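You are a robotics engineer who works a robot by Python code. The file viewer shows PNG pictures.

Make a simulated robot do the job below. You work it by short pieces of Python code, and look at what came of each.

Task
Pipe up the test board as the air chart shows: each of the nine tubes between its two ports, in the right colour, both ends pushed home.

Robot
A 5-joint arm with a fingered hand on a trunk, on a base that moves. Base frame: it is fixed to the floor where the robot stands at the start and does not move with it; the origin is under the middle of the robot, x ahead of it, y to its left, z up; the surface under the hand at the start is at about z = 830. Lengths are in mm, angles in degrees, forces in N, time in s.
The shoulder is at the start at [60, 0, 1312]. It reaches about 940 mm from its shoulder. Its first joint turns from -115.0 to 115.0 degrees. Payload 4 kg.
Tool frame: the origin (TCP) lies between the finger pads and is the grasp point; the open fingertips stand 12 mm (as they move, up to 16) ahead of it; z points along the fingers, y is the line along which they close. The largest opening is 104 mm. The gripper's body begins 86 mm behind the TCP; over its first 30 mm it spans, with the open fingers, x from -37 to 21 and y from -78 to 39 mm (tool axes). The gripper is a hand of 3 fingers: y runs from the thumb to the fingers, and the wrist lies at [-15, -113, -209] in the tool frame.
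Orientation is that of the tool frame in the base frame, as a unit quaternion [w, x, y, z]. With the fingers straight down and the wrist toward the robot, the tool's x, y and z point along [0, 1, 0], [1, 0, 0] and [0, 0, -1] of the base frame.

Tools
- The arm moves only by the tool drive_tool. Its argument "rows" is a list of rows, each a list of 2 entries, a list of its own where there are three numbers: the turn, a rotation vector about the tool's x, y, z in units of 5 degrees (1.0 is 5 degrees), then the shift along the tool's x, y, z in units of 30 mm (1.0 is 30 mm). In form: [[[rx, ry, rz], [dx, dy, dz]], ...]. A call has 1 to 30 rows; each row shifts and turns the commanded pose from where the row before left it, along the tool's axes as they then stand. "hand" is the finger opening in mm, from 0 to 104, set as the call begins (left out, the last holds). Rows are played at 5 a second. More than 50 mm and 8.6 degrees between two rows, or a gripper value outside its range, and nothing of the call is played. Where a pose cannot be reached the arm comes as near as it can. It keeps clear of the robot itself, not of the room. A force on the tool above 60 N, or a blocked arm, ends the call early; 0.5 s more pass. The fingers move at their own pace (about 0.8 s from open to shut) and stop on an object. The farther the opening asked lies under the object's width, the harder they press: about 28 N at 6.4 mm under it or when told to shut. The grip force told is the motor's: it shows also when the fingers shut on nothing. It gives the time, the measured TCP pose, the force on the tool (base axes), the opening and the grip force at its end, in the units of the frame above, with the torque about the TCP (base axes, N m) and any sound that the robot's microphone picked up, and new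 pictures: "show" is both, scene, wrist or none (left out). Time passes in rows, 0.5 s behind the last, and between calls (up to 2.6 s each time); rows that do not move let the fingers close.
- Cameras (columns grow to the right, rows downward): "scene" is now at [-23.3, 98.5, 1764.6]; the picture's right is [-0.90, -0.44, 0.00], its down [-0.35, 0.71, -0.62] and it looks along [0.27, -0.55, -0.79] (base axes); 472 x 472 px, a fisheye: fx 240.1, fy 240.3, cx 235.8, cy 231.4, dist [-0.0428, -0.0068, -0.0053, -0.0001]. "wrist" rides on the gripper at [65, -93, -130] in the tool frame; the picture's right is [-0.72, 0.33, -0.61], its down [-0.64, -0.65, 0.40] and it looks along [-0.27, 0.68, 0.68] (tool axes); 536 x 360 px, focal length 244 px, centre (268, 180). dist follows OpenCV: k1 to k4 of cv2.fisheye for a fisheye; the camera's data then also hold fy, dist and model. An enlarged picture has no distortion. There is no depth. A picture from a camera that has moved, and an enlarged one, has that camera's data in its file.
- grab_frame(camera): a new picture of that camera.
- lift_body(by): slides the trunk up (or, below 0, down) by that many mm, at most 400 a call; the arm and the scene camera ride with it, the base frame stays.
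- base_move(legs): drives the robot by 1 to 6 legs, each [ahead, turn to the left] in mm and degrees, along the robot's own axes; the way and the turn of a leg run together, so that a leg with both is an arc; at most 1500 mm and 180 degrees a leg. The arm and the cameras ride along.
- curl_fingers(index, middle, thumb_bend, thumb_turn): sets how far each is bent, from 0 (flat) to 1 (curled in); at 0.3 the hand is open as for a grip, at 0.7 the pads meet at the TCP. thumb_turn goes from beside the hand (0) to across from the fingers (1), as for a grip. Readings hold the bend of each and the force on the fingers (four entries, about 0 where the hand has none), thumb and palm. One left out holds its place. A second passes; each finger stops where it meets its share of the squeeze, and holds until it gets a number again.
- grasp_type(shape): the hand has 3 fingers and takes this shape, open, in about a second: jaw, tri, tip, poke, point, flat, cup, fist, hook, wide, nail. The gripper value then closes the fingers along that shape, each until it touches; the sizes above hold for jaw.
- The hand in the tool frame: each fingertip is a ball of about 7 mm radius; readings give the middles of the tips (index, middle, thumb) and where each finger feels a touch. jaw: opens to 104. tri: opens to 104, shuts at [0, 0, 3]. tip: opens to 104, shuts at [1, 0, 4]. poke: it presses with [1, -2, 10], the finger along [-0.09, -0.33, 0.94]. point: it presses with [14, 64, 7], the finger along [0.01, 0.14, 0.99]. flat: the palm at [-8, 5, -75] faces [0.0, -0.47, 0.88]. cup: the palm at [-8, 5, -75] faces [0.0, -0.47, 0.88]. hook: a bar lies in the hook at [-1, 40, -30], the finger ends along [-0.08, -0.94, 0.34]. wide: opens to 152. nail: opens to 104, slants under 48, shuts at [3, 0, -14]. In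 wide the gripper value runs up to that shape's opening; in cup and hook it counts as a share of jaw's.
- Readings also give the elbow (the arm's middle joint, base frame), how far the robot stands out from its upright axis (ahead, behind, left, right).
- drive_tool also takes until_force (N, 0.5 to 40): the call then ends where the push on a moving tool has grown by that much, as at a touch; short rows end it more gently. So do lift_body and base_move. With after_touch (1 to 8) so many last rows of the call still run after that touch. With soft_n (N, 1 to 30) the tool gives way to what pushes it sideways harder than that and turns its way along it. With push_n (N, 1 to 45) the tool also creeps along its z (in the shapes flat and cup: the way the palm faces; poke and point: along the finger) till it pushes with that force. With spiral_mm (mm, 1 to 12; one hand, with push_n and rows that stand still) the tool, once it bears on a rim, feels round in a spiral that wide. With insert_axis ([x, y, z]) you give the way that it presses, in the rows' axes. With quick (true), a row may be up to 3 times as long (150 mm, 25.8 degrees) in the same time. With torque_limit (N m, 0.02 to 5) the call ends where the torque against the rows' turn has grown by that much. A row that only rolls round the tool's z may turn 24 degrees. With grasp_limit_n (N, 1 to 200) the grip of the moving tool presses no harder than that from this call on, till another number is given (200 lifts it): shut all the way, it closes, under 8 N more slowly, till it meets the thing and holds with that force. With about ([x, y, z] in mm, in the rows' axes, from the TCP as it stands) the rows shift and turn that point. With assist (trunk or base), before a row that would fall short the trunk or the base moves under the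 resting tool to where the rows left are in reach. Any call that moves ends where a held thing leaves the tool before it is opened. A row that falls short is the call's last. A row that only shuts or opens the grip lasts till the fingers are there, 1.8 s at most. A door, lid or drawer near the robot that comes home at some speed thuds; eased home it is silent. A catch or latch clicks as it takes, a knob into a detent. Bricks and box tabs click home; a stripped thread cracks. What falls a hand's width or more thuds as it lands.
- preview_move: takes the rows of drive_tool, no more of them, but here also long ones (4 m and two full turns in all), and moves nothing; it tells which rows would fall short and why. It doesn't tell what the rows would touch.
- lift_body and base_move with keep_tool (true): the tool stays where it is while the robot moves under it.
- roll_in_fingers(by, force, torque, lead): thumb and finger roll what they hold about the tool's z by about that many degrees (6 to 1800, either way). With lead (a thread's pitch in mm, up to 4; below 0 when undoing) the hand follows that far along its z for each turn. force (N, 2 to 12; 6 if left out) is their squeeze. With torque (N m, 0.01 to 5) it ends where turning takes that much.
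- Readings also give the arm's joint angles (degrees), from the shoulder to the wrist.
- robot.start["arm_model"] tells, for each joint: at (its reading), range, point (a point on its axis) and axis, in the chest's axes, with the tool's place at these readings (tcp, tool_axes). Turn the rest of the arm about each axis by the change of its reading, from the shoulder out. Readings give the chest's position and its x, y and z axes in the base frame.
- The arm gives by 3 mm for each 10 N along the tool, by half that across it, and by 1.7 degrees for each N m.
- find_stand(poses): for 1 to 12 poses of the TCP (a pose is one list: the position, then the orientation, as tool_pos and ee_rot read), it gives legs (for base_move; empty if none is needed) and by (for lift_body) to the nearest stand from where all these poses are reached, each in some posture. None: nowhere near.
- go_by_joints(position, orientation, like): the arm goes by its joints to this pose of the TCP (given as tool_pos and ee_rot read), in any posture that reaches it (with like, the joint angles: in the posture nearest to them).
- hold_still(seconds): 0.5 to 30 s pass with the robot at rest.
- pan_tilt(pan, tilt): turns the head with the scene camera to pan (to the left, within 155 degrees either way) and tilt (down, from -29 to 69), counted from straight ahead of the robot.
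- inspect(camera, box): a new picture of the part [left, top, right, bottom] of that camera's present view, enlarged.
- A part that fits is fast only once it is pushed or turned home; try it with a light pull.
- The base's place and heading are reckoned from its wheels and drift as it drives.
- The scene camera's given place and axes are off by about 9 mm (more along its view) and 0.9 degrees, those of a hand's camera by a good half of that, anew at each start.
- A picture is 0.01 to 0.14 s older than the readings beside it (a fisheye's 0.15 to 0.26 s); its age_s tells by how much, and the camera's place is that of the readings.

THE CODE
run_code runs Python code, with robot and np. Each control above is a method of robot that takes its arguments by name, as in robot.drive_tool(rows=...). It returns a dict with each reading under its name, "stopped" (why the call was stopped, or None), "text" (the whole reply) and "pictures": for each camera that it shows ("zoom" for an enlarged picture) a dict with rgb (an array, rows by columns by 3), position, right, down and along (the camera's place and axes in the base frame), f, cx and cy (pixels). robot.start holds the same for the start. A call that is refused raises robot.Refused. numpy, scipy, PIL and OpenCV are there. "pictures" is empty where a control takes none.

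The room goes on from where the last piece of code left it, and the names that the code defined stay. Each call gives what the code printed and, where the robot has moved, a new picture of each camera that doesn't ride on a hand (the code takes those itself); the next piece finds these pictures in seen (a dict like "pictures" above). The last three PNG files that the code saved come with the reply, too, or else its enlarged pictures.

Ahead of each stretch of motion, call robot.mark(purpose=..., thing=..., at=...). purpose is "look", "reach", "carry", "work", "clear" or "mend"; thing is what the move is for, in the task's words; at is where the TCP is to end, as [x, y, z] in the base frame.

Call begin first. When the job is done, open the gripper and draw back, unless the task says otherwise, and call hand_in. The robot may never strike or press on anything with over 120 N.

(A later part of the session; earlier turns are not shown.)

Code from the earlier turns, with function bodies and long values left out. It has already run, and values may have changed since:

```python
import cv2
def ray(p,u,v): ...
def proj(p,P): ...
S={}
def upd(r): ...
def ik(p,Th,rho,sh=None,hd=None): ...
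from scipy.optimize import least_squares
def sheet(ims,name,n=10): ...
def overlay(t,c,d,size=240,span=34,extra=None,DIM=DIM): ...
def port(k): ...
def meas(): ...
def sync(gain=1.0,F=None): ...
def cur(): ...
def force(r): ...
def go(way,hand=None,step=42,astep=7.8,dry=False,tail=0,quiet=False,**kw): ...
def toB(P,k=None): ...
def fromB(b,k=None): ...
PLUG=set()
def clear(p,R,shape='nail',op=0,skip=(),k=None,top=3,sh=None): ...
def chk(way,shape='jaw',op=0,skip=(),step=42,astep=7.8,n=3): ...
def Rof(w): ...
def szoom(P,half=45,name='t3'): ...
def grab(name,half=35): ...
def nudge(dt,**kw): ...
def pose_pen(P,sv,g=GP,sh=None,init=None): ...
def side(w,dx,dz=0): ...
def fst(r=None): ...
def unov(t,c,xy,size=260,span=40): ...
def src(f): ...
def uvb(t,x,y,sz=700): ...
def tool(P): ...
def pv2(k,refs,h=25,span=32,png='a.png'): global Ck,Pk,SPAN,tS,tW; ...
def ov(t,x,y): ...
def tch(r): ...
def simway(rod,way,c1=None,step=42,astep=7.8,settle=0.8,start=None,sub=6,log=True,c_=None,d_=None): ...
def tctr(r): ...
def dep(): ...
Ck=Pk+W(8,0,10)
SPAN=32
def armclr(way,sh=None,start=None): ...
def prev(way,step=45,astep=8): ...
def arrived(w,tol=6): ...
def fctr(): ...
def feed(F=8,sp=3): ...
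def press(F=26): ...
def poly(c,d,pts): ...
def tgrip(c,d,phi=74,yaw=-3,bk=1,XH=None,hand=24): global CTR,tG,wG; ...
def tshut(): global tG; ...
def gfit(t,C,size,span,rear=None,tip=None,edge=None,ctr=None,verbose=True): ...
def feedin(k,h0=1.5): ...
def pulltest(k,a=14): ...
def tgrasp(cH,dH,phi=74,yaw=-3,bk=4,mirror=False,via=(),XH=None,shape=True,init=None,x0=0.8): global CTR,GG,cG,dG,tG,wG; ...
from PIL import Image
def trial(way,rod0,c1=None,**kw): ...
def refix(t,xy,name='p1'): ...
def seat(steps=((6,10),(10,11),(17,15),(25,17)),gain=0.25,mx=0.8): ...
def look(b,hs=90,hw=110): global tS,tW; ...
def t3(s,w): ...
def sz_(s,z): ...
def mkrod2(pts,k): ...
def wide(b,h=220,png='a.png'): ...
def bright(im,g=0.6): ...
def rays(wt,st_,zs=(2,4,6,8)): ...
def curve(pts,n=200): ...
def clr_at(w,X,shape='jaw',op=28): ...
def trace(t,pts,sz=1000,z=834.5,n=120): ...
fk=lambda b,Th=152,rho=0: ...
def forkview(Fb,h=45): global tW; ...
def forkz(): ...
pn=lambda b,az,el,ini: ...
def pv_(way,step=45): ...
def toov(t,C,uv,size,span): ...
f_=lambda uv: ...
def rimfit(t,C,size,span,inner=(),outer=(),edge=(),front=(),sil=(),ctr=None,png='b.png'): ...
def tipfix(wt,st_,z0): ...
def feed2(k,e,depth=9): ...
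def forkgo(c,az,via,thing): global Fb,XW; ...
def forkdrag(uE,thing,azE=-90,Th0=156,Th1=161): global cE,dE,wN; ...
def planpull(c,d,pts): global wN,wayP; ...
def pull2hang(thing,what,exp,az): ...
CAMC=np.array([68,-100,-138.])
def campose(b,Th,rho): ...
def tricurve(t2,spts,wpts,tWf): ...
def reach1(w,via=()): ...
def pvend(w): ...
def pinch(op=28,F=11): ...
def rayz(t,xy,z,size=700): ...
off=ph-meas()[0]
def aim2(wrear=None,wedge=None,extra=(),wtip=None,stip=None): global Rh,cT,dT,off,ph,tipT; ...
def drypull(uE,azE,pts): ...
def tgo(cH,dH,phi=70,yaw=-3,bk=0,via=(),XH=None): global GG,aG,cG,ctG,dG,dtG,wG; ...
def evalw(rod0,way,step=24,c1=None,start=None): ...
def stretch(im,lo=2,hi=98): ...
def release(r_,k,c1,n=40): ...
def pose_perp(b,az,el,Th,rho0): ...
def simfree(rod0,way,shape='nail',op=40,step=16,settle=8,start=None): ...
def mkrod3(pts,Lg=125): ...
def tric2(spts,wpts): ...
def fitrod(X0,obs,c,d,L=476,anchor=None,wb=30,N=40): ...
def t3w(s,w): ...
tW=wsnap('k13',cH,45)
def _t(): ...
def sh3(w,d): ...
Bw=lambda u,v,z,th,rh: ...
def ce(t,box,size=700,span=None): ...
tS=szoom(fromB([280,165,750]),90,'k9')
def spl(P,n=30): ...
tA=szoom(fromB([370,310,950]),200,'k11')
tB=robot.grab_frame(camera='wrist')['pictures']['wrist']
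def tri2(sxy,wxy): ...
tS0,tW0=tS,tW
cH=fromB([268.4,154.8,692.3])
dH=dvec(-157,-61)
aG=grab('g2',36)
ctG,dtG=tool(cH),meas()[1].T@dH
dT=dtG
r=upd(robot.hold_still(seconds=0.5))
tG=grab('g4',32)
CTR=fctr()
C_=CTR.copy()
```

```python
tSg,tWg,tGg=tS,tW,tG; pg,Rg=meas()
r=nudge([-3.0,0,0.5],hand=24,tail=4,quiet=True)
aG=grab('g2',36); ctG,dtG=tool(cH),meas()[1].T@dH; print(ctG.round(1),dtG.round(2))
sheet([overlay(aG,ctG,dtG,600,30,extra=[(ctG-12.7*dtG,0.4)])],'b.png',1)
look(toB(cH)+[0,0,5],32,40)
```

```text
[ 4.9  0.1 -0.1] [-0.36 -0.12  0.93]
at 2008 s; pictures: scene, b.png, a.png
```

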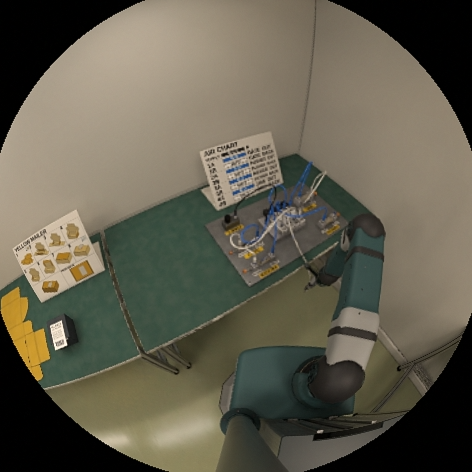

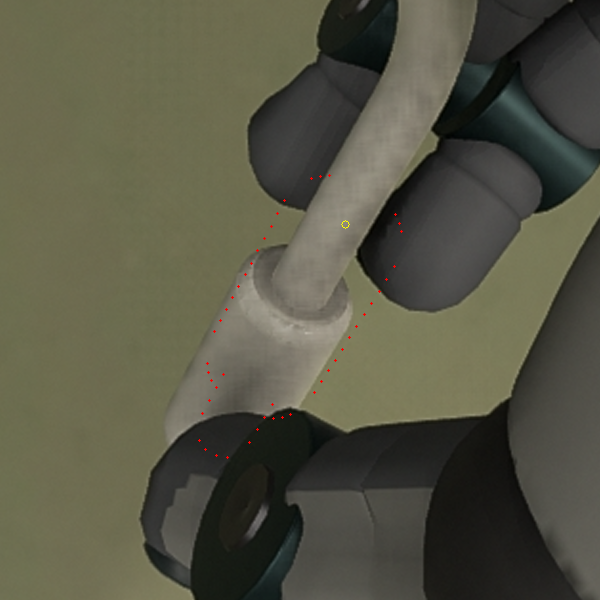

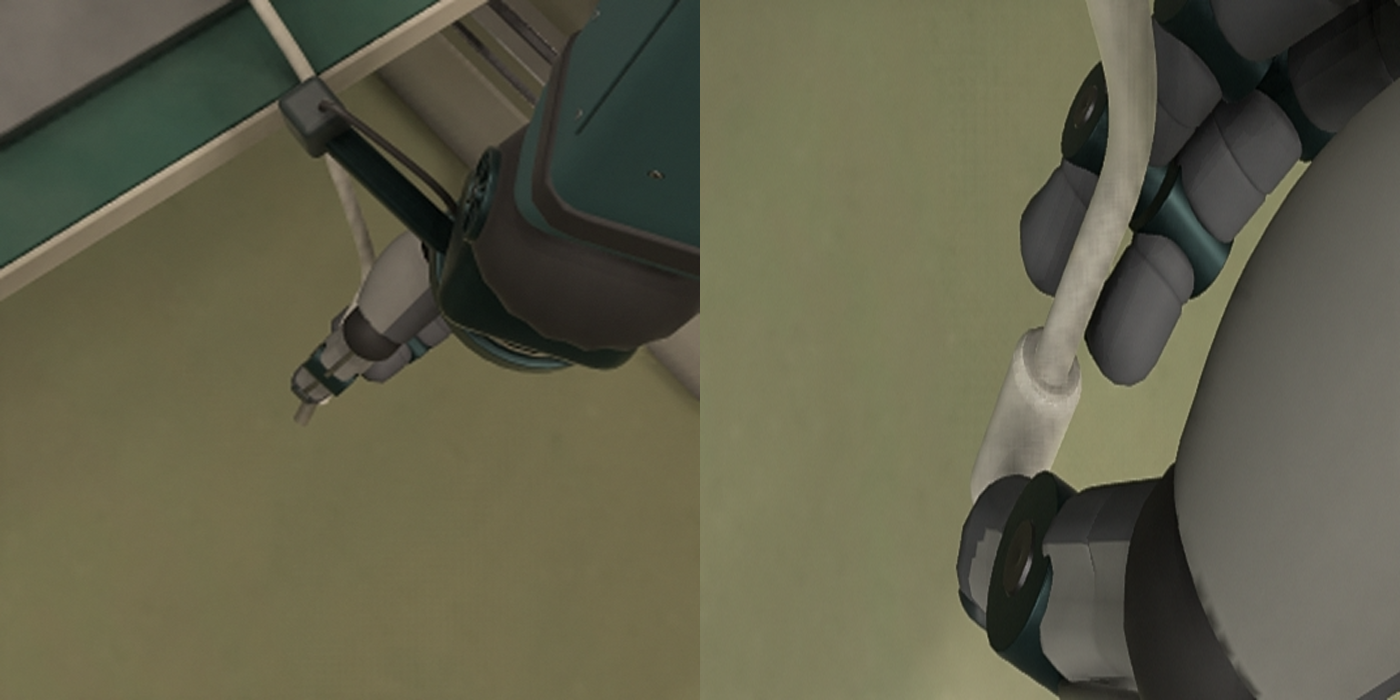

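```python
def offr(t,uv,X): d=ray(t,*uv); v=X-t['position']; return v-d*(v@d)
# scene bias from the first fit
b0=offr(tS0,uvb(tS0,313,400),cH+26*dH); print('bias',b0.round(1))
def fitnow(tg,C,rear,edge,ts,stip,p,R,d0,ctr=None):
    o=tg['position']; U=lambda uv: ray(tg,*unov(tg,C,uv,600,30))
    def cd(x): d=np.r_[x[3:5],1]; return x[:3],d/np.linalg.norm(d)
    def f(x):
        c,d=cd(x); v=c-12.7*d-o; u=U(rear); r=[(v-u*(v@u))/0.4,(d-d0)/0.08,(offr(ts,uvb(ts,*stip),p+R@(c+26*d))-b0)/0.7]
        if edge is not None:
            n=np.cross(U(edge[0]),U(edge[1])); n/=np.linalg.norm(n); n*=np.sign((C-o)@n); r.append([((c+s*d-o)@n-6)/0.3 for s in (-10,10)])
        if ctr is not None: v=ctr-c; r.append((v-d*(v@d))/0.6)
        else: r.append([(c-C)@u/3])
        return np.concatenate(r)
    q=least_squares(f,np.r_[C,d0[:2]]); c,d=cd(q.x); print(c.round(1),d.round(2),'x,y at z=3.5',(c+d*(3.5-c[2])/d[2])[:2].round(1),'cost %.1f'%q.cost); return c,d
cg,dg=fitnow(tGg,CTR,(347,240),None,tSg,(299,400),pg,Rg,np.array([-0.2,-0.1,0.97]),ctr=np.array([-2.3,-0.2,3.3]))
cn,dn=fitnow(aG,ctG,(302,286),((240,263),(168,412)),tS,(301,417),*meas(),dtG)
print(S['fingertips'])
```

```text
bias [ 0.8 -0.4  0.2]
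[-1.  -0.1  5.5] [-0.12 -0.1   0.99] x,y at z=3.5 [-0.8  0.1] cost 5.1
[ 3.4 -5.   5.5] [-0.38 -0.16  0.91] x,y at z=3.5 [ 4.3 -4.6] cost 0.6
[[  9.4  18.8   3.7]
 [ -9.5  18.7   5. ]
 [ -0.3 -19.5   2.3]]
at 2008 s; pictures: none, as the robot has not moved
```

```python
r=nudge(dtG*3.2+[0.7,-4.0,0],quiet=True,tail=1)
print(clear(*meas(),'jaw',24,top=2))
r=tshut(); CTR=(fctr()+tctr(r))/2 if all(x is not None for x in r['touch']) else fctr(); print(CTR.round(1),fctr().round(1))
C_=CTR.copy(); dT=dtG
sheet([overlay(tG,C_,dT,600,30,extra=[(C_-12.7*dT,0.4)])],'a.png',1)
```

```text
[('cam-table', 20.1), ('cam-board', 50.4)]
t 2010.8 bend [0.67, 0.7, 0.68, 1.0] tips [[9.7, 9.1, 5.9], [-8.9, 7.0, 3.7], [0.3, -11.0, 3.1]] ff [3.6, 2.7, 5.5, 0.1] gap 1.9 grip 6.0 ([[6.1, 4.6, 2.5], [-3.7, 3.8, 6.8], [0.2, -4.0, 4.6]], None)
   axis pts [[3.1, 0.8, -0.3], [0.6, 1.2, 9.3], [0.1, 1.5, 5.8]]
t 2011.4 bend [0.68, 0.7, 0.67, 1.0] tips [[8.3, 7.9, 4.3], [-8.3, 7.2, 3.8], [0.3, -11.0, 3.1]] ff [3.7, 3.1, 6.0, 0.1] gap 3.8 grip 6.4 ([[6.1, 4.8, 2.6], [-4.4, 3.8, 5.2], [1.1, -6.4, 3.8]], None)
   axis pts [[3.1, 0.6, 0.3], [-0.3, 0.2, 6.7], [2.0, -0.9, 4.6]]
[0.8 0.2 3.7] [0.3 0.1 3.7]
at 2011 s; pictures: scene, a.png
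```

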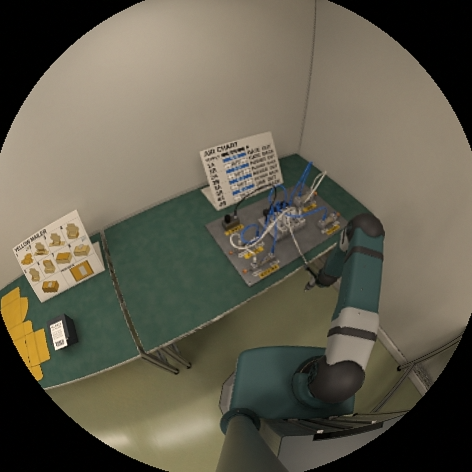

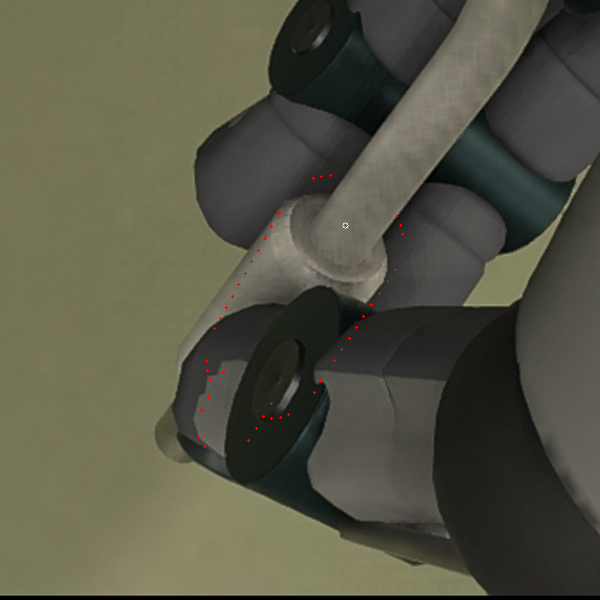

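```python
cT,dT=gfit(tG,C_,600,30,rear=(339,241),tip=(180,437),edge=((281,208),(182,348))); tipT=cT+26*dT
sA=np.array([(393,355),(403,325),(400,305),(385,300),(350,320),(300,345),(250,358),(200,362),(150,360),(120,353),(90,338),(70,320)],float)
wB=np.array([(1012,365),(1008,335),(990,310),(950,296),(900,293),(850,299),(800,310),(760,321),(722,335)],float)
def dense(P,n=300):
    s=np.r_[0,np.cumsum(np.linalg.norm(np.diff(P,axis=0),axis=1))]; t=np.linspace(0,s[-1],n); return np.c_[np.interp(t,s,P[:,0]),np.interp(t,s,P[:,1])]
k=np.asarray(tA['rgb']).shape[0]/720
RA=np.array([ray(tA,x*k,y*k) for x,y in dense(sA)]); oa=tA['position']
tB['position']=np.array(tB['position'],float)
arch=[]
for x,y in wB:
    db=ray(tB,(x-720)/2,y/2); ob=tB['position']; n=np.cross(RA,db); dist=np.abs(n@(ob-oa))/np.linalg.norm(n,axis=1); i=dist.argmin()
    A=np.c_[RA[i],-db]; s=np.linalg.lstsq(A,ob-oa,rcond=None)[0]; arch.append(toB(oa+RA[i]*s[0])); print(arch[-1].round(),i,dist[i].round(1))
Pk=port('PB'); wp=pose_pen(Pk+[0,0,16],dT,tipT,init=(140,20)); print(toB(wp[0]).round(),np.round(wp[1:]),ik(*wp).round(),clear(wp[0],Rof(wp),'jaw',0,skip=('PB',)),'cam',toB(wp[0]+Rof(wp)@CAMC).round())
wq=pose_pen(Pk+[0,0,-25],dT,tipT,init=(140,20)); print(ik(*wq).round(),'cam',toB(wq[0]+Rof(wq)@CAMC).round())
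```

```text
c [ 0.6 -0.1  6.7] d [-0.27 -0.16  0.95] tip [-6.4 -4.2 31.4] cost 1.1
[447. 314. 930.] 5 0.2
[444. 314. 954.] 23 0.1
[439. 318. 968.] 35 0.1
[545. 506. 695.] 172 0.0
[526. 548. 666.] 213 0.1
[482. 534. 704.] 227 0.1
[442. 504. 752.] 229 0.1
[417. 481. 787.] 227 0.1
[397. 456. 820.] 220 0.0
[539. 311. 941.] [132.  21.] [14. 67. 59.  6. 21.] [('thumb-POt', 39.3), ('thumb-pusher', 55.3), ('thumb-PO', 56.7)] cam [ 414.  300. 1075.]
[14. 72. 56.  4. 21.] cam [ 414.  300. 1034.]
at 2011 s; pictures: none, as the robot has not moved
```

```python
print([rayz(tA,xy,978,720).round() for xy in sA[3:]])
print(toB(cur()[0]).round(),np.round(cur()[1:]))
way=[Bw(270,145,740,156,33),Bw(282,135,820,148,28),Bw(315,150,905,141,24),Bw(400,205,965,136,22),Bw(505,275,968,wp[1],wp[2]),wp]
chk(way,skip=('PB',),step=26); armclr(way); print(pv_(way,26))
rod,c1=mkrod2([[275,175,760],[262,207,838],[268,260,850],[280,330,900],[290,375,955]],'2B')
tr=simway(rod,way,c1,step=26,log=2)
print(rod.x[::3].round())
```

```text
[array([427., 324., 978.]), array([394., 322., 978.]), array([352., 323., 978.]), array([317., 331., 978.]), array([289., 345., 978.]), array([263., 363., 978.]), array([251., 377., 978.]), array([244., 398., 978.]), array([243., 417., 978.])]
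[264. 149. 690.] [161.  36.]
22 rows; least [(31.0, 'cam-table', 0), (39.3, 'thumb-POt', 21), (39.4, 'thumb-POt', 20)] IK bad [] q end [14. 67. 59.  6. 21.]
arm clearance [(83, [264.0, 149.0, 690.0]), (89, [265.0, 149.0, 697.0])]
(22, 'every row is in reach')
2 [268. 146. 727.] [157.  34.] end [296. 394. 913.] [128. -88.] pull(x,y) [2. 8.] []
4 [276. 139. 777.] [152.  31.] end [296. 394. 913.] [140. -88.] pull(x,y) [ 0. 11.] [[19.0, 22.0, -51.0]]
6 [283. 135. 826.] [147.  28.] end [296. 394. 913.] [151. -89.] pull(x,y) [ 1. 10.] [[19.0, 22.0, -50.0]]
8 [298. 141. 874.] [143.  25.] end [296. 394. 913.] [167. -89.] pull(x,y) [0. 9.] [[19.0, 22.0, -51.0], [20.0, 24.0, -54.0]]
10 [323. 155. 915.] [140.  24.] end [296. 394. 913.] [-174.  -89.] pull(x,y) [-1.  9.] [[19.0, 22.0, -50.0]]
12 [356. 176. 947.] [138.  23.] end [296. 394. 913.] [-153.  -89.] pull(x,y) [-0. 10.] []
14 [395. 202. 964.] [136.  22.] end [296. 394. 913.] [-134.  -89.] pull(x,y) [ 2. 10.] []
16 [438. 229. 967.] [134.  22.] end [296. 394. 913.] [-116.  -89.] pull(x,y) [4. 8.] []
18 [480. 257. 968.] [132.  21.] end [296. 394. 913.] [-96. -89.] pull(x,y) [5. 4.] []
20 [519. 288. 963.] [132.  21.] end [296. 394. 913.] [-42. -90.] pull(x,y) [ 3. -1.] []
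22 [539. 311. 941.] [132.  21.] end [296. 394. 913.] [ 81. -90.] pull(x,y) [-0. -4.] []
24 [539. 311. 941.] [132.  21.] end [296. 394. 913.] [ 82. -90.] pull(x,y) [-0. -4.] []
26 [539. 311. 941.] [132.  21.] end [296. 394. 913.] [102. -90.] pull(x,y) [ 1. -3.] []
[[ 539.  314.  935.]
 [ 536.  314.  980.]
 [ 523.  317. 1022.]
 [ 498.  324. 1058.]
 [ 462.  335. 1082.]
 [ 421.  348. 1091.]
 [ 379.  361. 1085.]
 [ 343.  375. 1063.]
 [ 316.  385. 1029.]
 [ 301.  391.  987.]
 [ 296.  394.  943.]]
at 2011 s; pictures: scene
```

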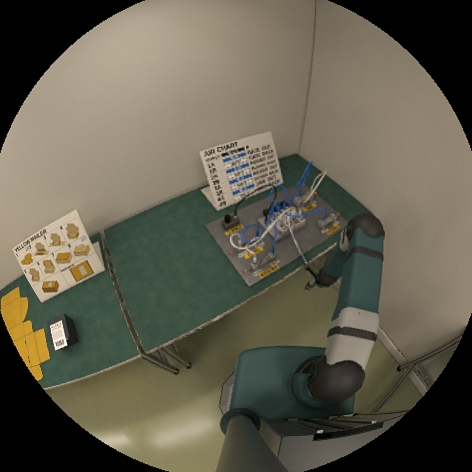

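```python
robot.mark(purpose='carry',thing='white tube from 2B to PUSHER BACK',at=[float(x) for x in wp[0]])
r=go(way[:4],step=25); fst(r)
tG=grab('g4',32); sheet([overlay(tG,cT,dT,600,30,extra=[(cT-12.7*dT,0.4)])],'b.png',1)
wide([380,290,940],220)
```

```text
t 2014.9 uvz [435.8 192.  966. ] Th 135.8 rho 22.3 off -0.14 F [ 0.5 -0.7 -0.6] gap 1.0 grip 7.2 sh [ -80. -150. 1199.] hd 46.2 q [ 15.1  41.  106.  -11.   22.2] None
  err [-0.8 -0.1  0.6] 0.22 deg ff [4.8 2.7 0.  0.1 6.1 0.1] [[5.6, 5.1, 3.0], [-5.5, 3.0, 7.0], [1.3, -4.3, 3.9]]
t 2014.9 bend [0.68, 0.7, 0.68, 1.0] tips [[8.3, 7.9, 4.3], [-8.3, 6.9, 3.5], [-0.5, -9.8, 3.0]] ff [4.8, 2.7, 6.1, 0.1] gap 1.0 grip 7.2 ([[5.6, 5.1, 3.0], [-5.5, 3.0, 7.0], [1.3, -4.3, 3.9]], None)
at 2015 s; pictures: scene, b.png, a.png
```

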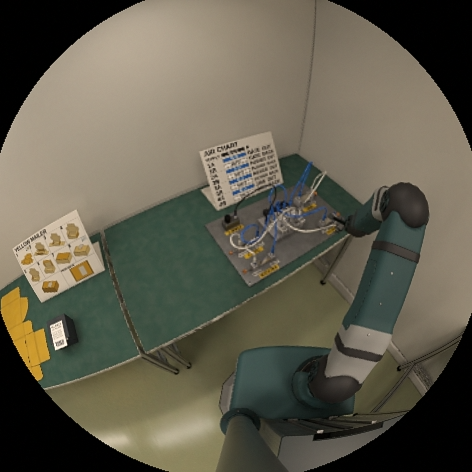

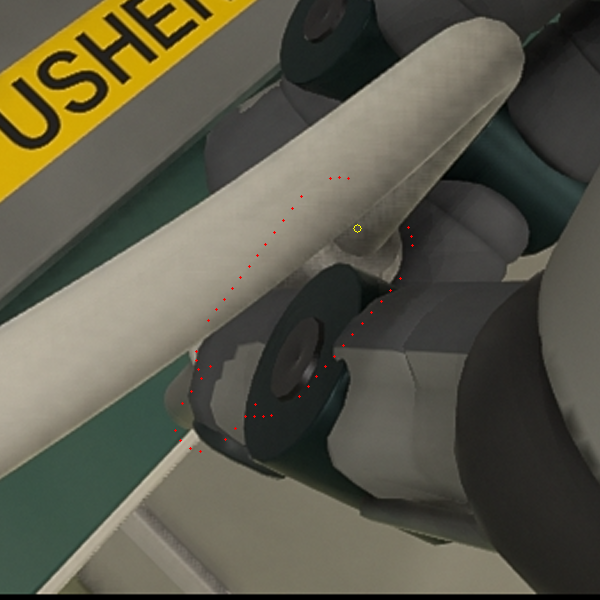

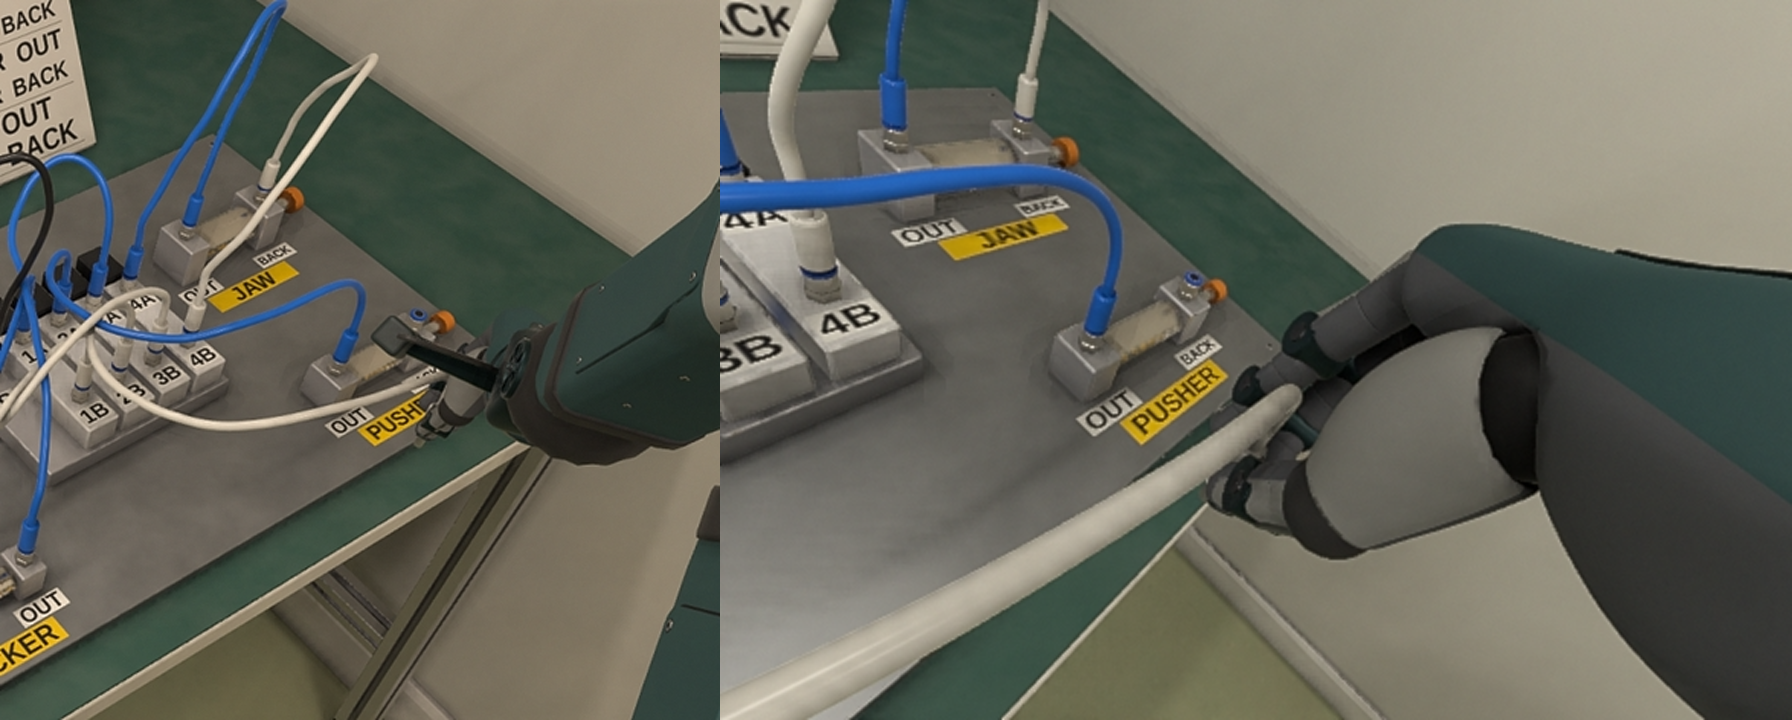

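```python
C_=cT.copy(); CTR=(fctr()+tctr(r))/2
cT,dT=gfit(tG,C_,600,30,rear=(353,237),tip=(191,404)); tipT=cT+26*dT
wp=pose_pen(Pk+[0,0,16],dT,tipT,init=(135,20)); print(np.round(wp[1:]))
w2=[Bw(505,275,968,wp[1],wp[2]),wp]; assert prev(w2)
r=go(w2,step=25,tail=2); fst(r); print(arrived(wp))
pv2('PB',('PB',),h=22,span=36)
```

```text
c [-0.1  1.1  8.9] d [-0.22 -0.08  0.97] tip [-5.8 -1.  34.1] cost 0.9
[137.  18.]
6 every row is in reach
t 2017.4 uvz [579.9 290.1 941.9] Th 136.6 rho 18.8 off 0.06 F [-0.1  0.3  0.3] gap 2.5 grip 7.0 sh [ -80. -150. 1199.] hd 46.2 q [14.2 69.2 52.  15.4 18.8] None
  err [-0.5  0.  -1.8] 0.34 deg ff [5.8 2.9 0.  0.  6.8 0. ] [[6.2, 4.4, 2.9], [-5.7, 2.6, 7.8], [0.8, -4.4, 2.4]]
t 2017.4 bend [0.69, 0.7, 0.68, 1.0] tips [[8.3, 7.9, 4.3], [-8.3, 6.9, 3.5], [0.3, -10.7, 2.9]] ff [5.8, 2.9, 6.8, 0.0] gap 2.5 grip 7.0 ([[6.2, 4.4, 2.9], [-5.7, 2.6, 7.8], [0.8, -4.4, 2.4]], None)
True
p1 [[0.5, 2.6]]
p2 [[-2.3, 1.3]]
at 2017 s; pictures: scene, a.png
```

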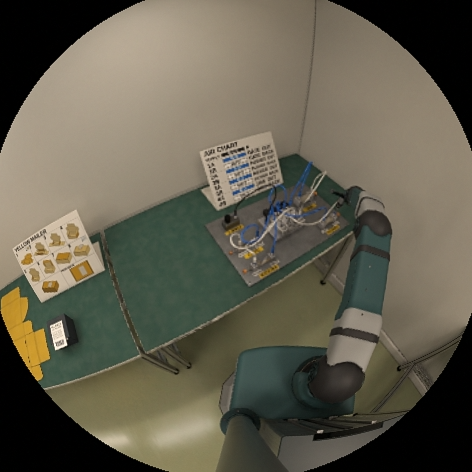

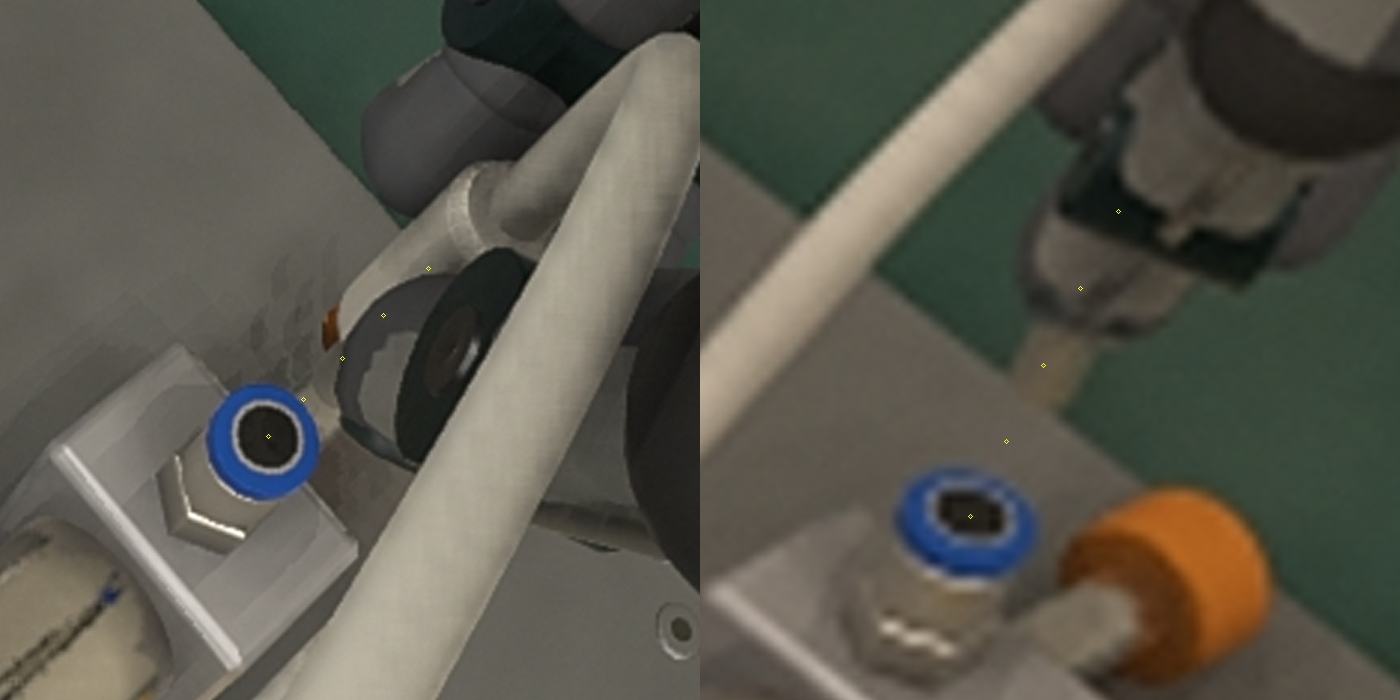

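```python
sheet([ce(tW,(250,310,400,460)),ce(tS,(270,310,420,460))],'b.png',2)
```

```text
at 2017 s; pictures: b.png
```

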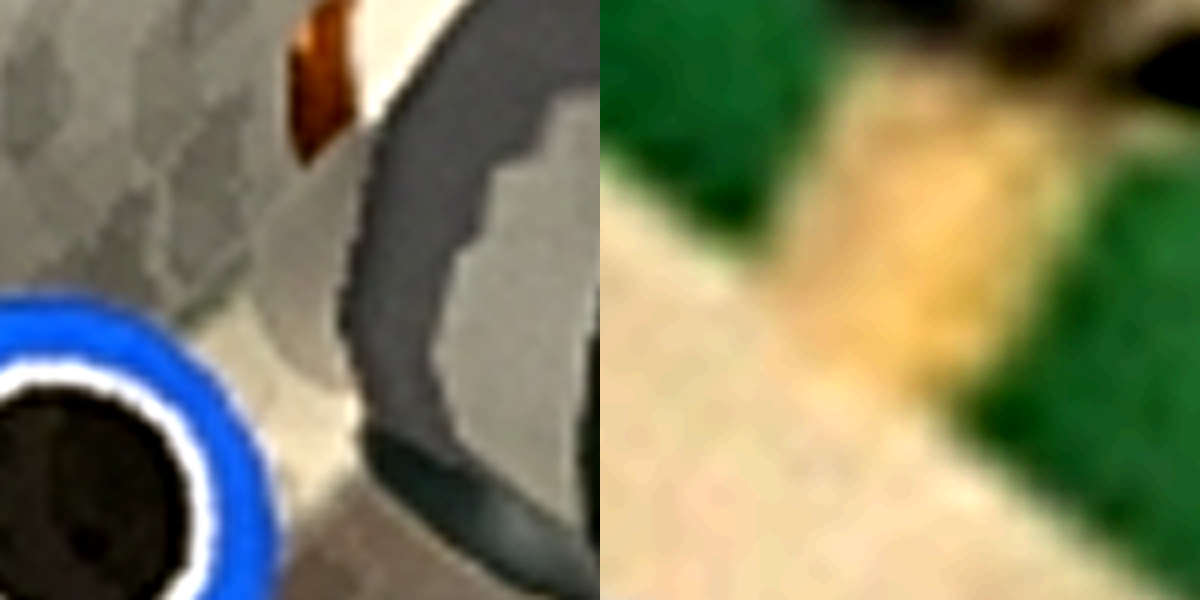

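```python
CTR=(fctr()+tctr(r))/2; print(CTR.round(1))
cT,dT=aim2((513,207),((460,173),(352,279)),wtip=(339,381),stip=(1037.5,391)); tipT=cT+26*dT
print(off.round(1),tipT.round(1))
```

```text
[0.4 1.1 4.2]
cT [1.3 1.2 7.6] dT [-0.19 -0.06  0.98] tip-port [-0.4 -1.1 17.4] lean [ 0.02  0.03 -1.  ] cost 4.0
[-2.8  1.2  1.7] [-3.8 -0.3 33.1]
at 2017 s; pictures: b.png
```

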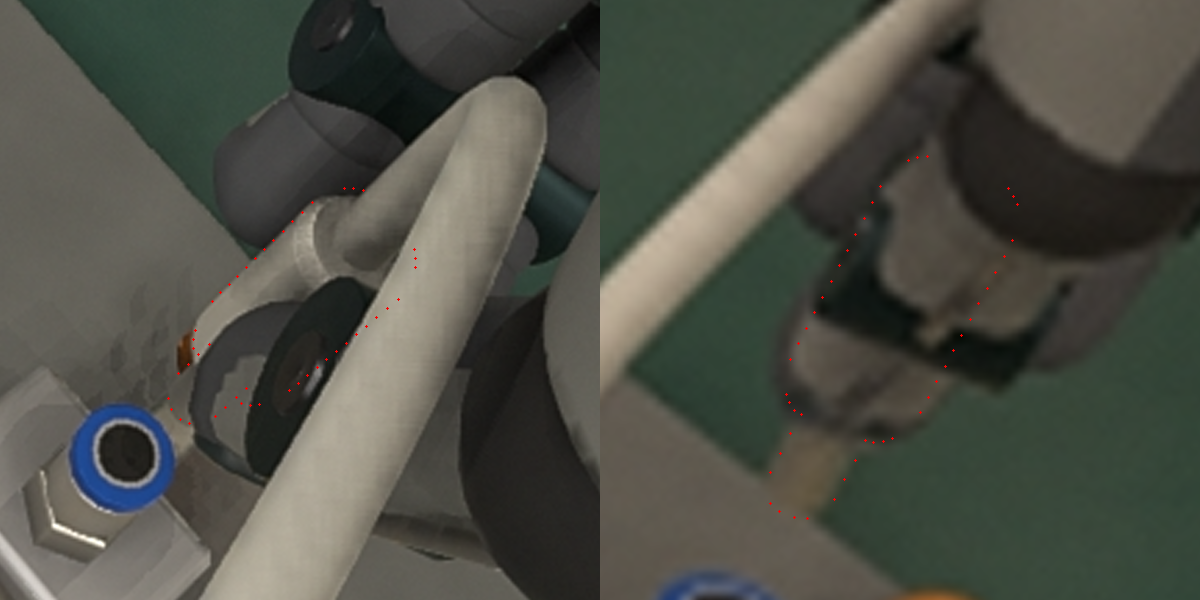

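```python
w=pose_pen(Pk-off+[0,0,4.2],dT,tipT,init=cur()[1:]); print(np.round(w[1:]),toB(w[0]).round(1),ik(*w).round())
assert prev([w])
r=go([w],step=6,astep=3,tail=2); fst(r)
pv2('PB',('PB',),h=8,span=22); print(dep())
```

```text
[138.  17.] [538.  313.9 928.8] [14. 72. 47. 19. 17.]
1 every row is in reach
t 2019.0 uvz [581.1 291.6 930.7] Th 138.4 rho 17.0 off -0.00 F [-0.6 -0.4 -0.2] gap 2.2 grip 7.2 sh [ -80. -150. 1199.] hd 46.2 q [14.1 72.3 47.  19.2 16.9] None
  err [ 0.3 -0.8  1.2] 0.07 deg ff [5.9 2.5 0.1 0.  6.3 0. ] [[5.9, 4.3, 2.6], [-3.0, 3.2, 6.8], [0.8, -4.8, 2.7]]
t 2019.0 bend [0.69, 0.7, 0.68, 1.0] tips [[8.3, 7.9, 4.3], [-8.3, 6.9, 3.5], [0.3, -10.7, 2.9]] ff [5.9, 2.5, 6.3, 0.0] gap 2.2 grip 7.2 ([[5.9, 4.3, 2.6], [-3.0, 3.2, 6.8], [0.8, -4.8, 2.7]], None)
p1 []
p2 [[-2.1, 1.6]]
[ 0.3 -0.8  5.4]
at 2019 s; pictures: scene, a.png
```

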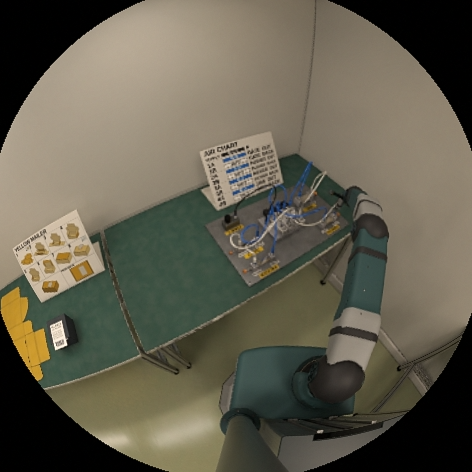

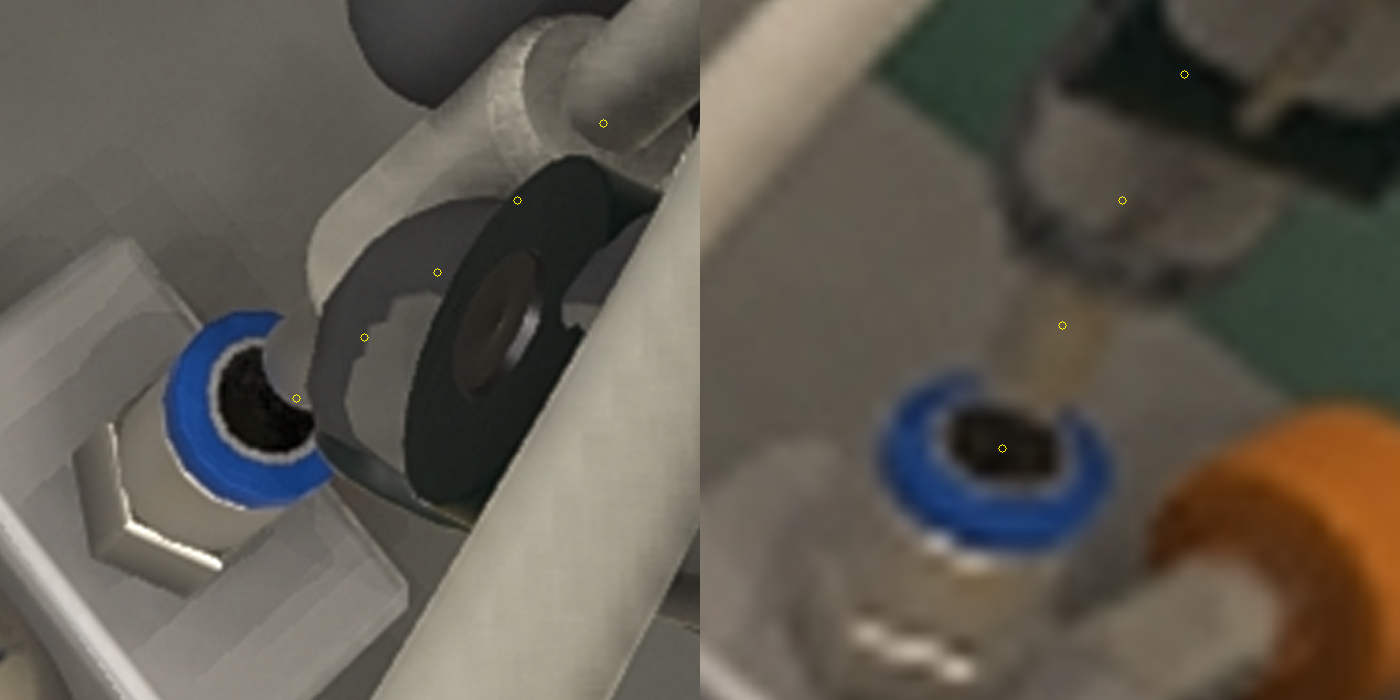

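```python
wt=ov(tW,312,361); refix(tW,(271,400))
# express the stem pixel in the re-referenced overlay frame
uv=proj(tW,Ck); k=tW['f']/np.linalg.norm(Ck-tW['position']); sc=700/(2*SPAN*k); wxy=tuple((np.array(wt)-uv)*sc+350); print(wxy)
e=tipfix(wxy,(1033,375),dep()[2])
assert np.linalg.norm(e[:2])<2.5
r=feed2('PB',e)
pv2('PB',('PB',),h=8,span=22)
```

```text
refix [-1.4  1.   0. ]
(np.float64(337.50395197646395), np.float64(359.6393993049819))
tip [0.4 0.2 5.5] cost 0.2
[-0.3 -0.7 -4.6] [-0.  -0.4  0. ] stopped in row 5: the force on the tool changed by as much as was asked; the commanded pose now lies on the row's line, as far along as the tool got
t 2021.4 bend [0.69, 0.7, 0.68, 1.0] tips [[8.3, 7.9, 4.3], [-8.3, 6.9, 3.5], [1.0, -11.4, 2.8]] ff [6.4, 3.5, 6.8, 0.0] gap 2.2 grip 7.3 ([[5.1, 4.5, 3.3], [-5.4, 3.5, 9.0], [1.8, -5.2, 2.6]], "stopped in row 5: the force on the tool changed by as much as was asked; the commanded pose now lies on the row's line, as far along as the tool got")
p1 []
p2 []
at 2021 s; pictures: scene, a.png
```

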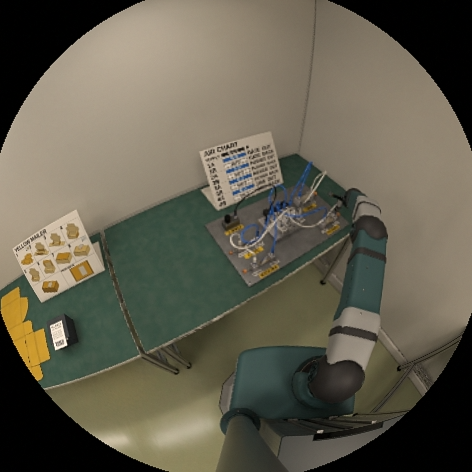

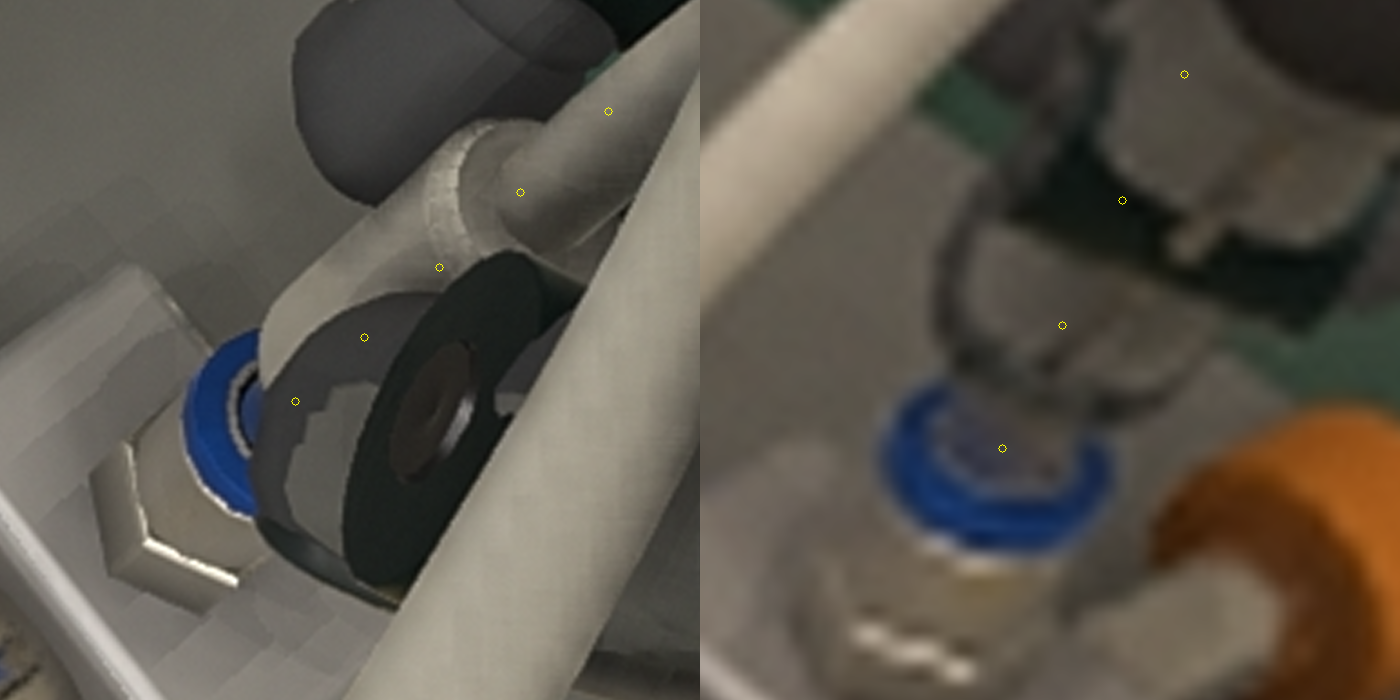

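```python
p1_,th_,rh_=cur(); assert prev([(p1_-[0,0,30],th_,rh_)],step=6)
r=seat(steps=((7,9),(12,12),(18,14)))
pv2('PB',('PB',),h=12,span=28)
```

```text
7 every row is in reach
[-0.8 -1.7 -8.5] [ 1.  -1.8  3.5] None []
t 2022.6 bend [0.68, 0.7, 0.68, 1.0] tips [[8.3, 7.9, 4.3], [-8.3, 7.4, 4.2], [0.9, -9.8, 3.4]] ff [7.9, 5.5, 9.2, 0.0] gap 1.8 grip 8.9 ([[7.4, 4.4, 4.2], [-5.7, 3.7, 10.2], [1.8, -5.4, 2.7]], None)
[  0.7  -0.9 -11.4] [ 0.3 -1.1 10.5] None []
t 2023.8 bend [0.68, 0.7, 0.68, 1.0] tips [[9.0, 9.6, 3.8], [-8.6, 6.1, 3.8], [1.4, -8.6, 2.9]] ff [10.5, 8.7, 13.1, 0.0] gap 2.8 grip 11.9 ([[6.7, 5.3, 3.2], [-4.5, 4.4, 9.5], [2.2, -4.5, 3.5]], None)
[  1.   -1.  -17.4] [-0.1 -2.5 15.2] None ['heard: snap']
t 2025.3 bend [0.67, 0.7, 0.68, 1.0] tips [[9.0, 9.6, 3.8], [-8.6, 6.1, 3.8], [1.2, -9.1, 1.7]] ff [12.2, 10.2, 16.8, 0.0] gap 3.0 grip 14.0 ([[6.3, 5.9, 3.7], [-5.1, 3.8, 9.4], [1.6, -4.6, 2.9]], None)
SNAP
p1 []
p2 []
at 2025 s; pictures: scene, a.png
```

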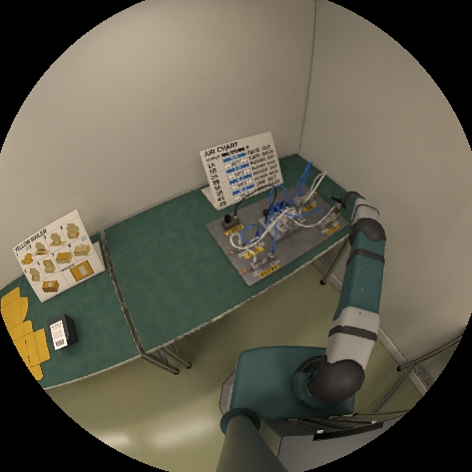

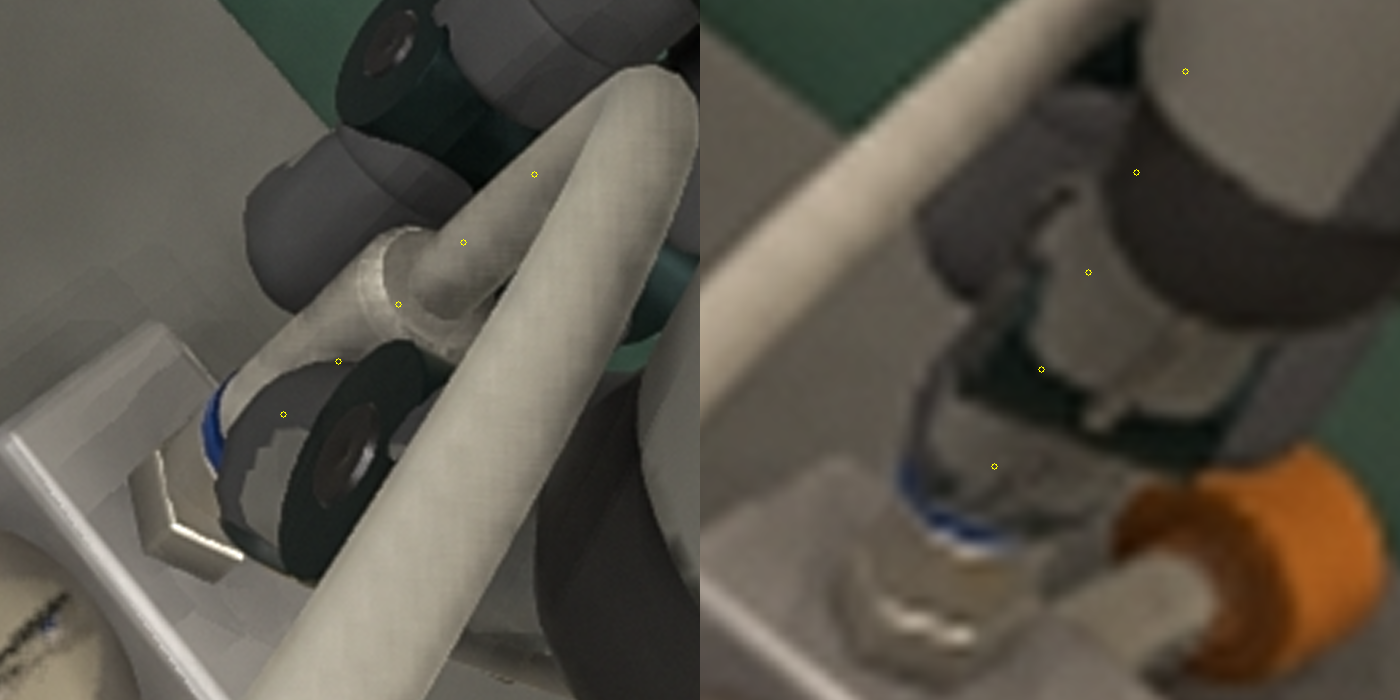

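```python
im=pulltest('PB',12)
wide([430,300,950],200)
```

```text
pull dz 1.5 [ 1.6 -0.2 -0.8] None
pull dz 2.1 [-1.1 -0.8 -1.3] stopped in row 3: the force on the tool changed by as much as was asked; the commanded pose now lies on the row's line, as far along as the tool got
t 2027.4 bend [0.68, 0.7, 0.68, 1.0] tips [[9.7, 7.2, 4.4], [-9.6, 7.4, 4.7], [0.8, -8.7, 1.8]] ff [8.0, 7.5, 10.2, 0.1] gap 2.0 grip 12.3 ([[6.9, 4.6, 4.1], [-3.4, 4.0, 9.5], [1.1, -3.2, 3.4]], "stopped in row 3: the force on the tool changed by as much as was asked; the commanded pose now lies on the row's line, as far along as the tool got")
at 2027 s; pictures: scene, a.png
```

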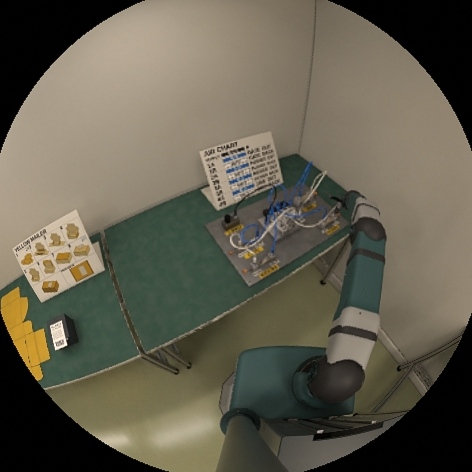

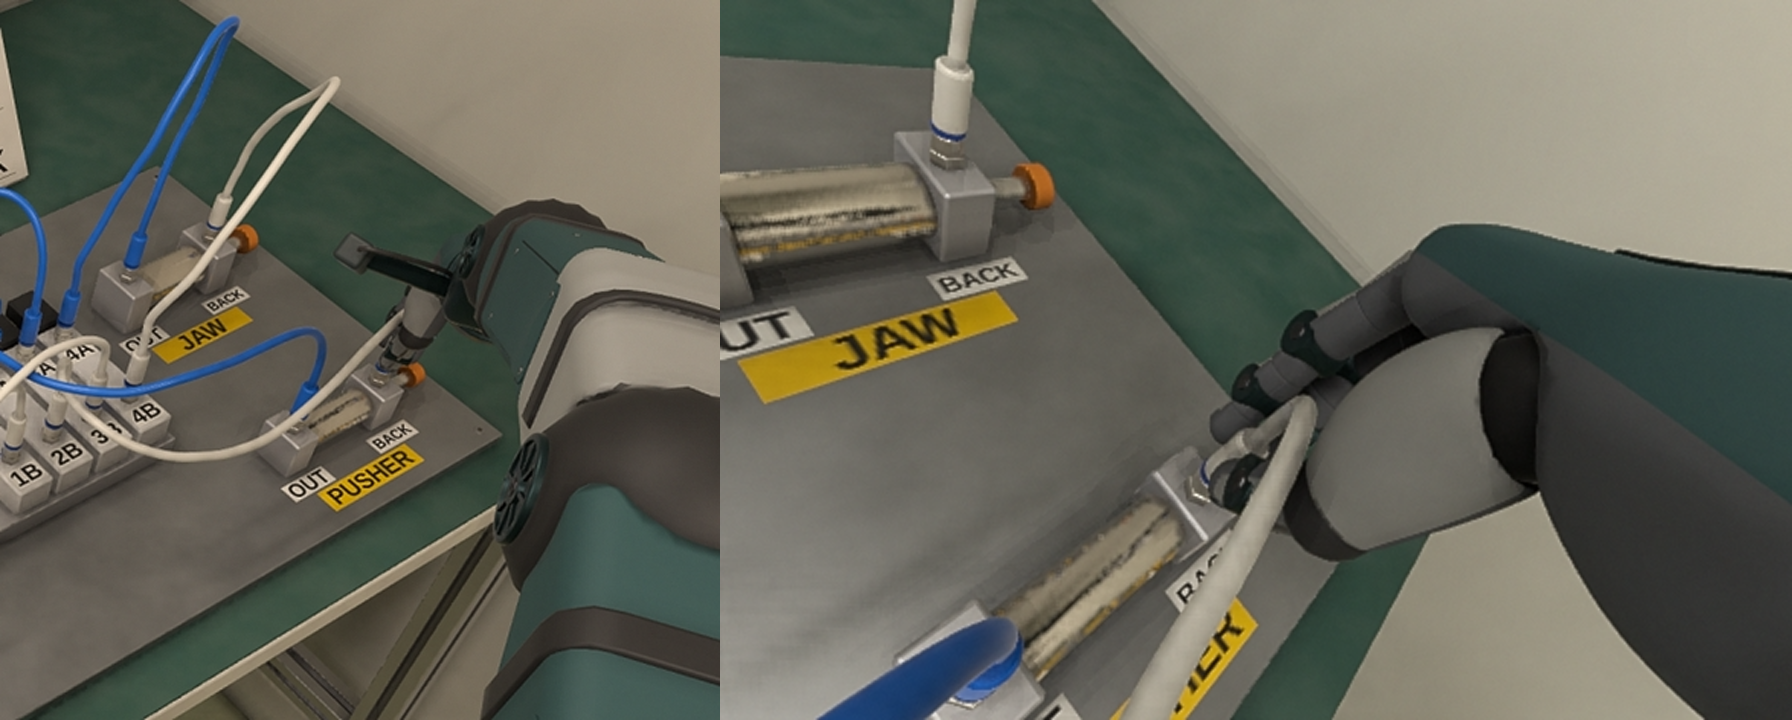

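```python
PLUG.add('PB')
w0=(meas()[0],)+tuple(cur()[1:])
way=[(side(w0,3)[0]+[0,0,18],w0[1],w0[2]),(side(w0,26)[0]+[0,0,52],w0[1],w0[2]),Bw(530,220,1000,138,12),Bw(440,70,1030,138,4)]
chk([w0]+way,op=24,skip=('PB',)); armclr([w0]+way); assert prev([w0]+way)
robot.mark(purpose='clear',thing='white tube at PUSHER BACK',at=[float(x) for x in way[-1][0]])
r=go([w0],hand=22,tail=2,quiet=True,grasp_limit_n=200); fst(r)
r=go(way[:2],step=20,hand=22)
assert not r['stopped'] and np.linalg.norm(force(r))<2.5
r=go(way[2:],step=40,hand=70)
t2=szoom(fromB([300,420,900]),330,'k11')
Image.fromarray(cv2.resize(np.asarray(t2['rgb']),(1300,1300),interpolation=cv2.INTER_CUBIC).astype('uint8')).save('a.png')
```

```text
9 rows; least [(40.0, 'thumb-POt', 0), (61.3, 'thumb-POt', 1), (81.0, 'thumb-POt', 2)] IK bad [] q end [ 27.  29. 111.  -2.   4.]
arm clearance [(208, [538.0, 311.0, 909.0]), (208, [538.0, 311.0, 909.0])]
9 every row is in reach
t 2028.8 bend [0.62, 0.61, 0.6, 1.0] tips [[8.8, 18.8, 2.8], [-9.3, 18.5, 3.4], [-0.3, -19.0, 3.4]] ff [0.0, 0.0, 0.0, 0.0] gap 24.3 grip 0.1 ('', None)
t 2030.0 uvz [588.9 267.3 958.1] Th 138.3 rho 16.7 off 0.01 F [-0.2  0.   0.4] gap 24.3 grip 0.0 sh [ -81. -151. 1199.] hd 46.2 q [16.  67.3 52.2 18.8 16.7] None
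  err [-0.8  0.4  2. ] 0.22 deg ff [0.  0.  0.  0.  0.1 0. ] 
t 2032.1 uvz [ 469.3   55.4 1029.8] Th 137.8 rho 3.9 off 0.10 F [-0.2 -0.5  0.2] gap 69.0 grip 0.1 sh [ -81. -151. 1198.] hd 46.2 q [ 27.2  29.5 110.8  -2.5   4. ] None
  err [ 0.2  0.5 -0.5] 0.21 deg ff [0.1 0.  0.  0.  0.  0. ]
at 2032 s; pictures: scene, a.png
```

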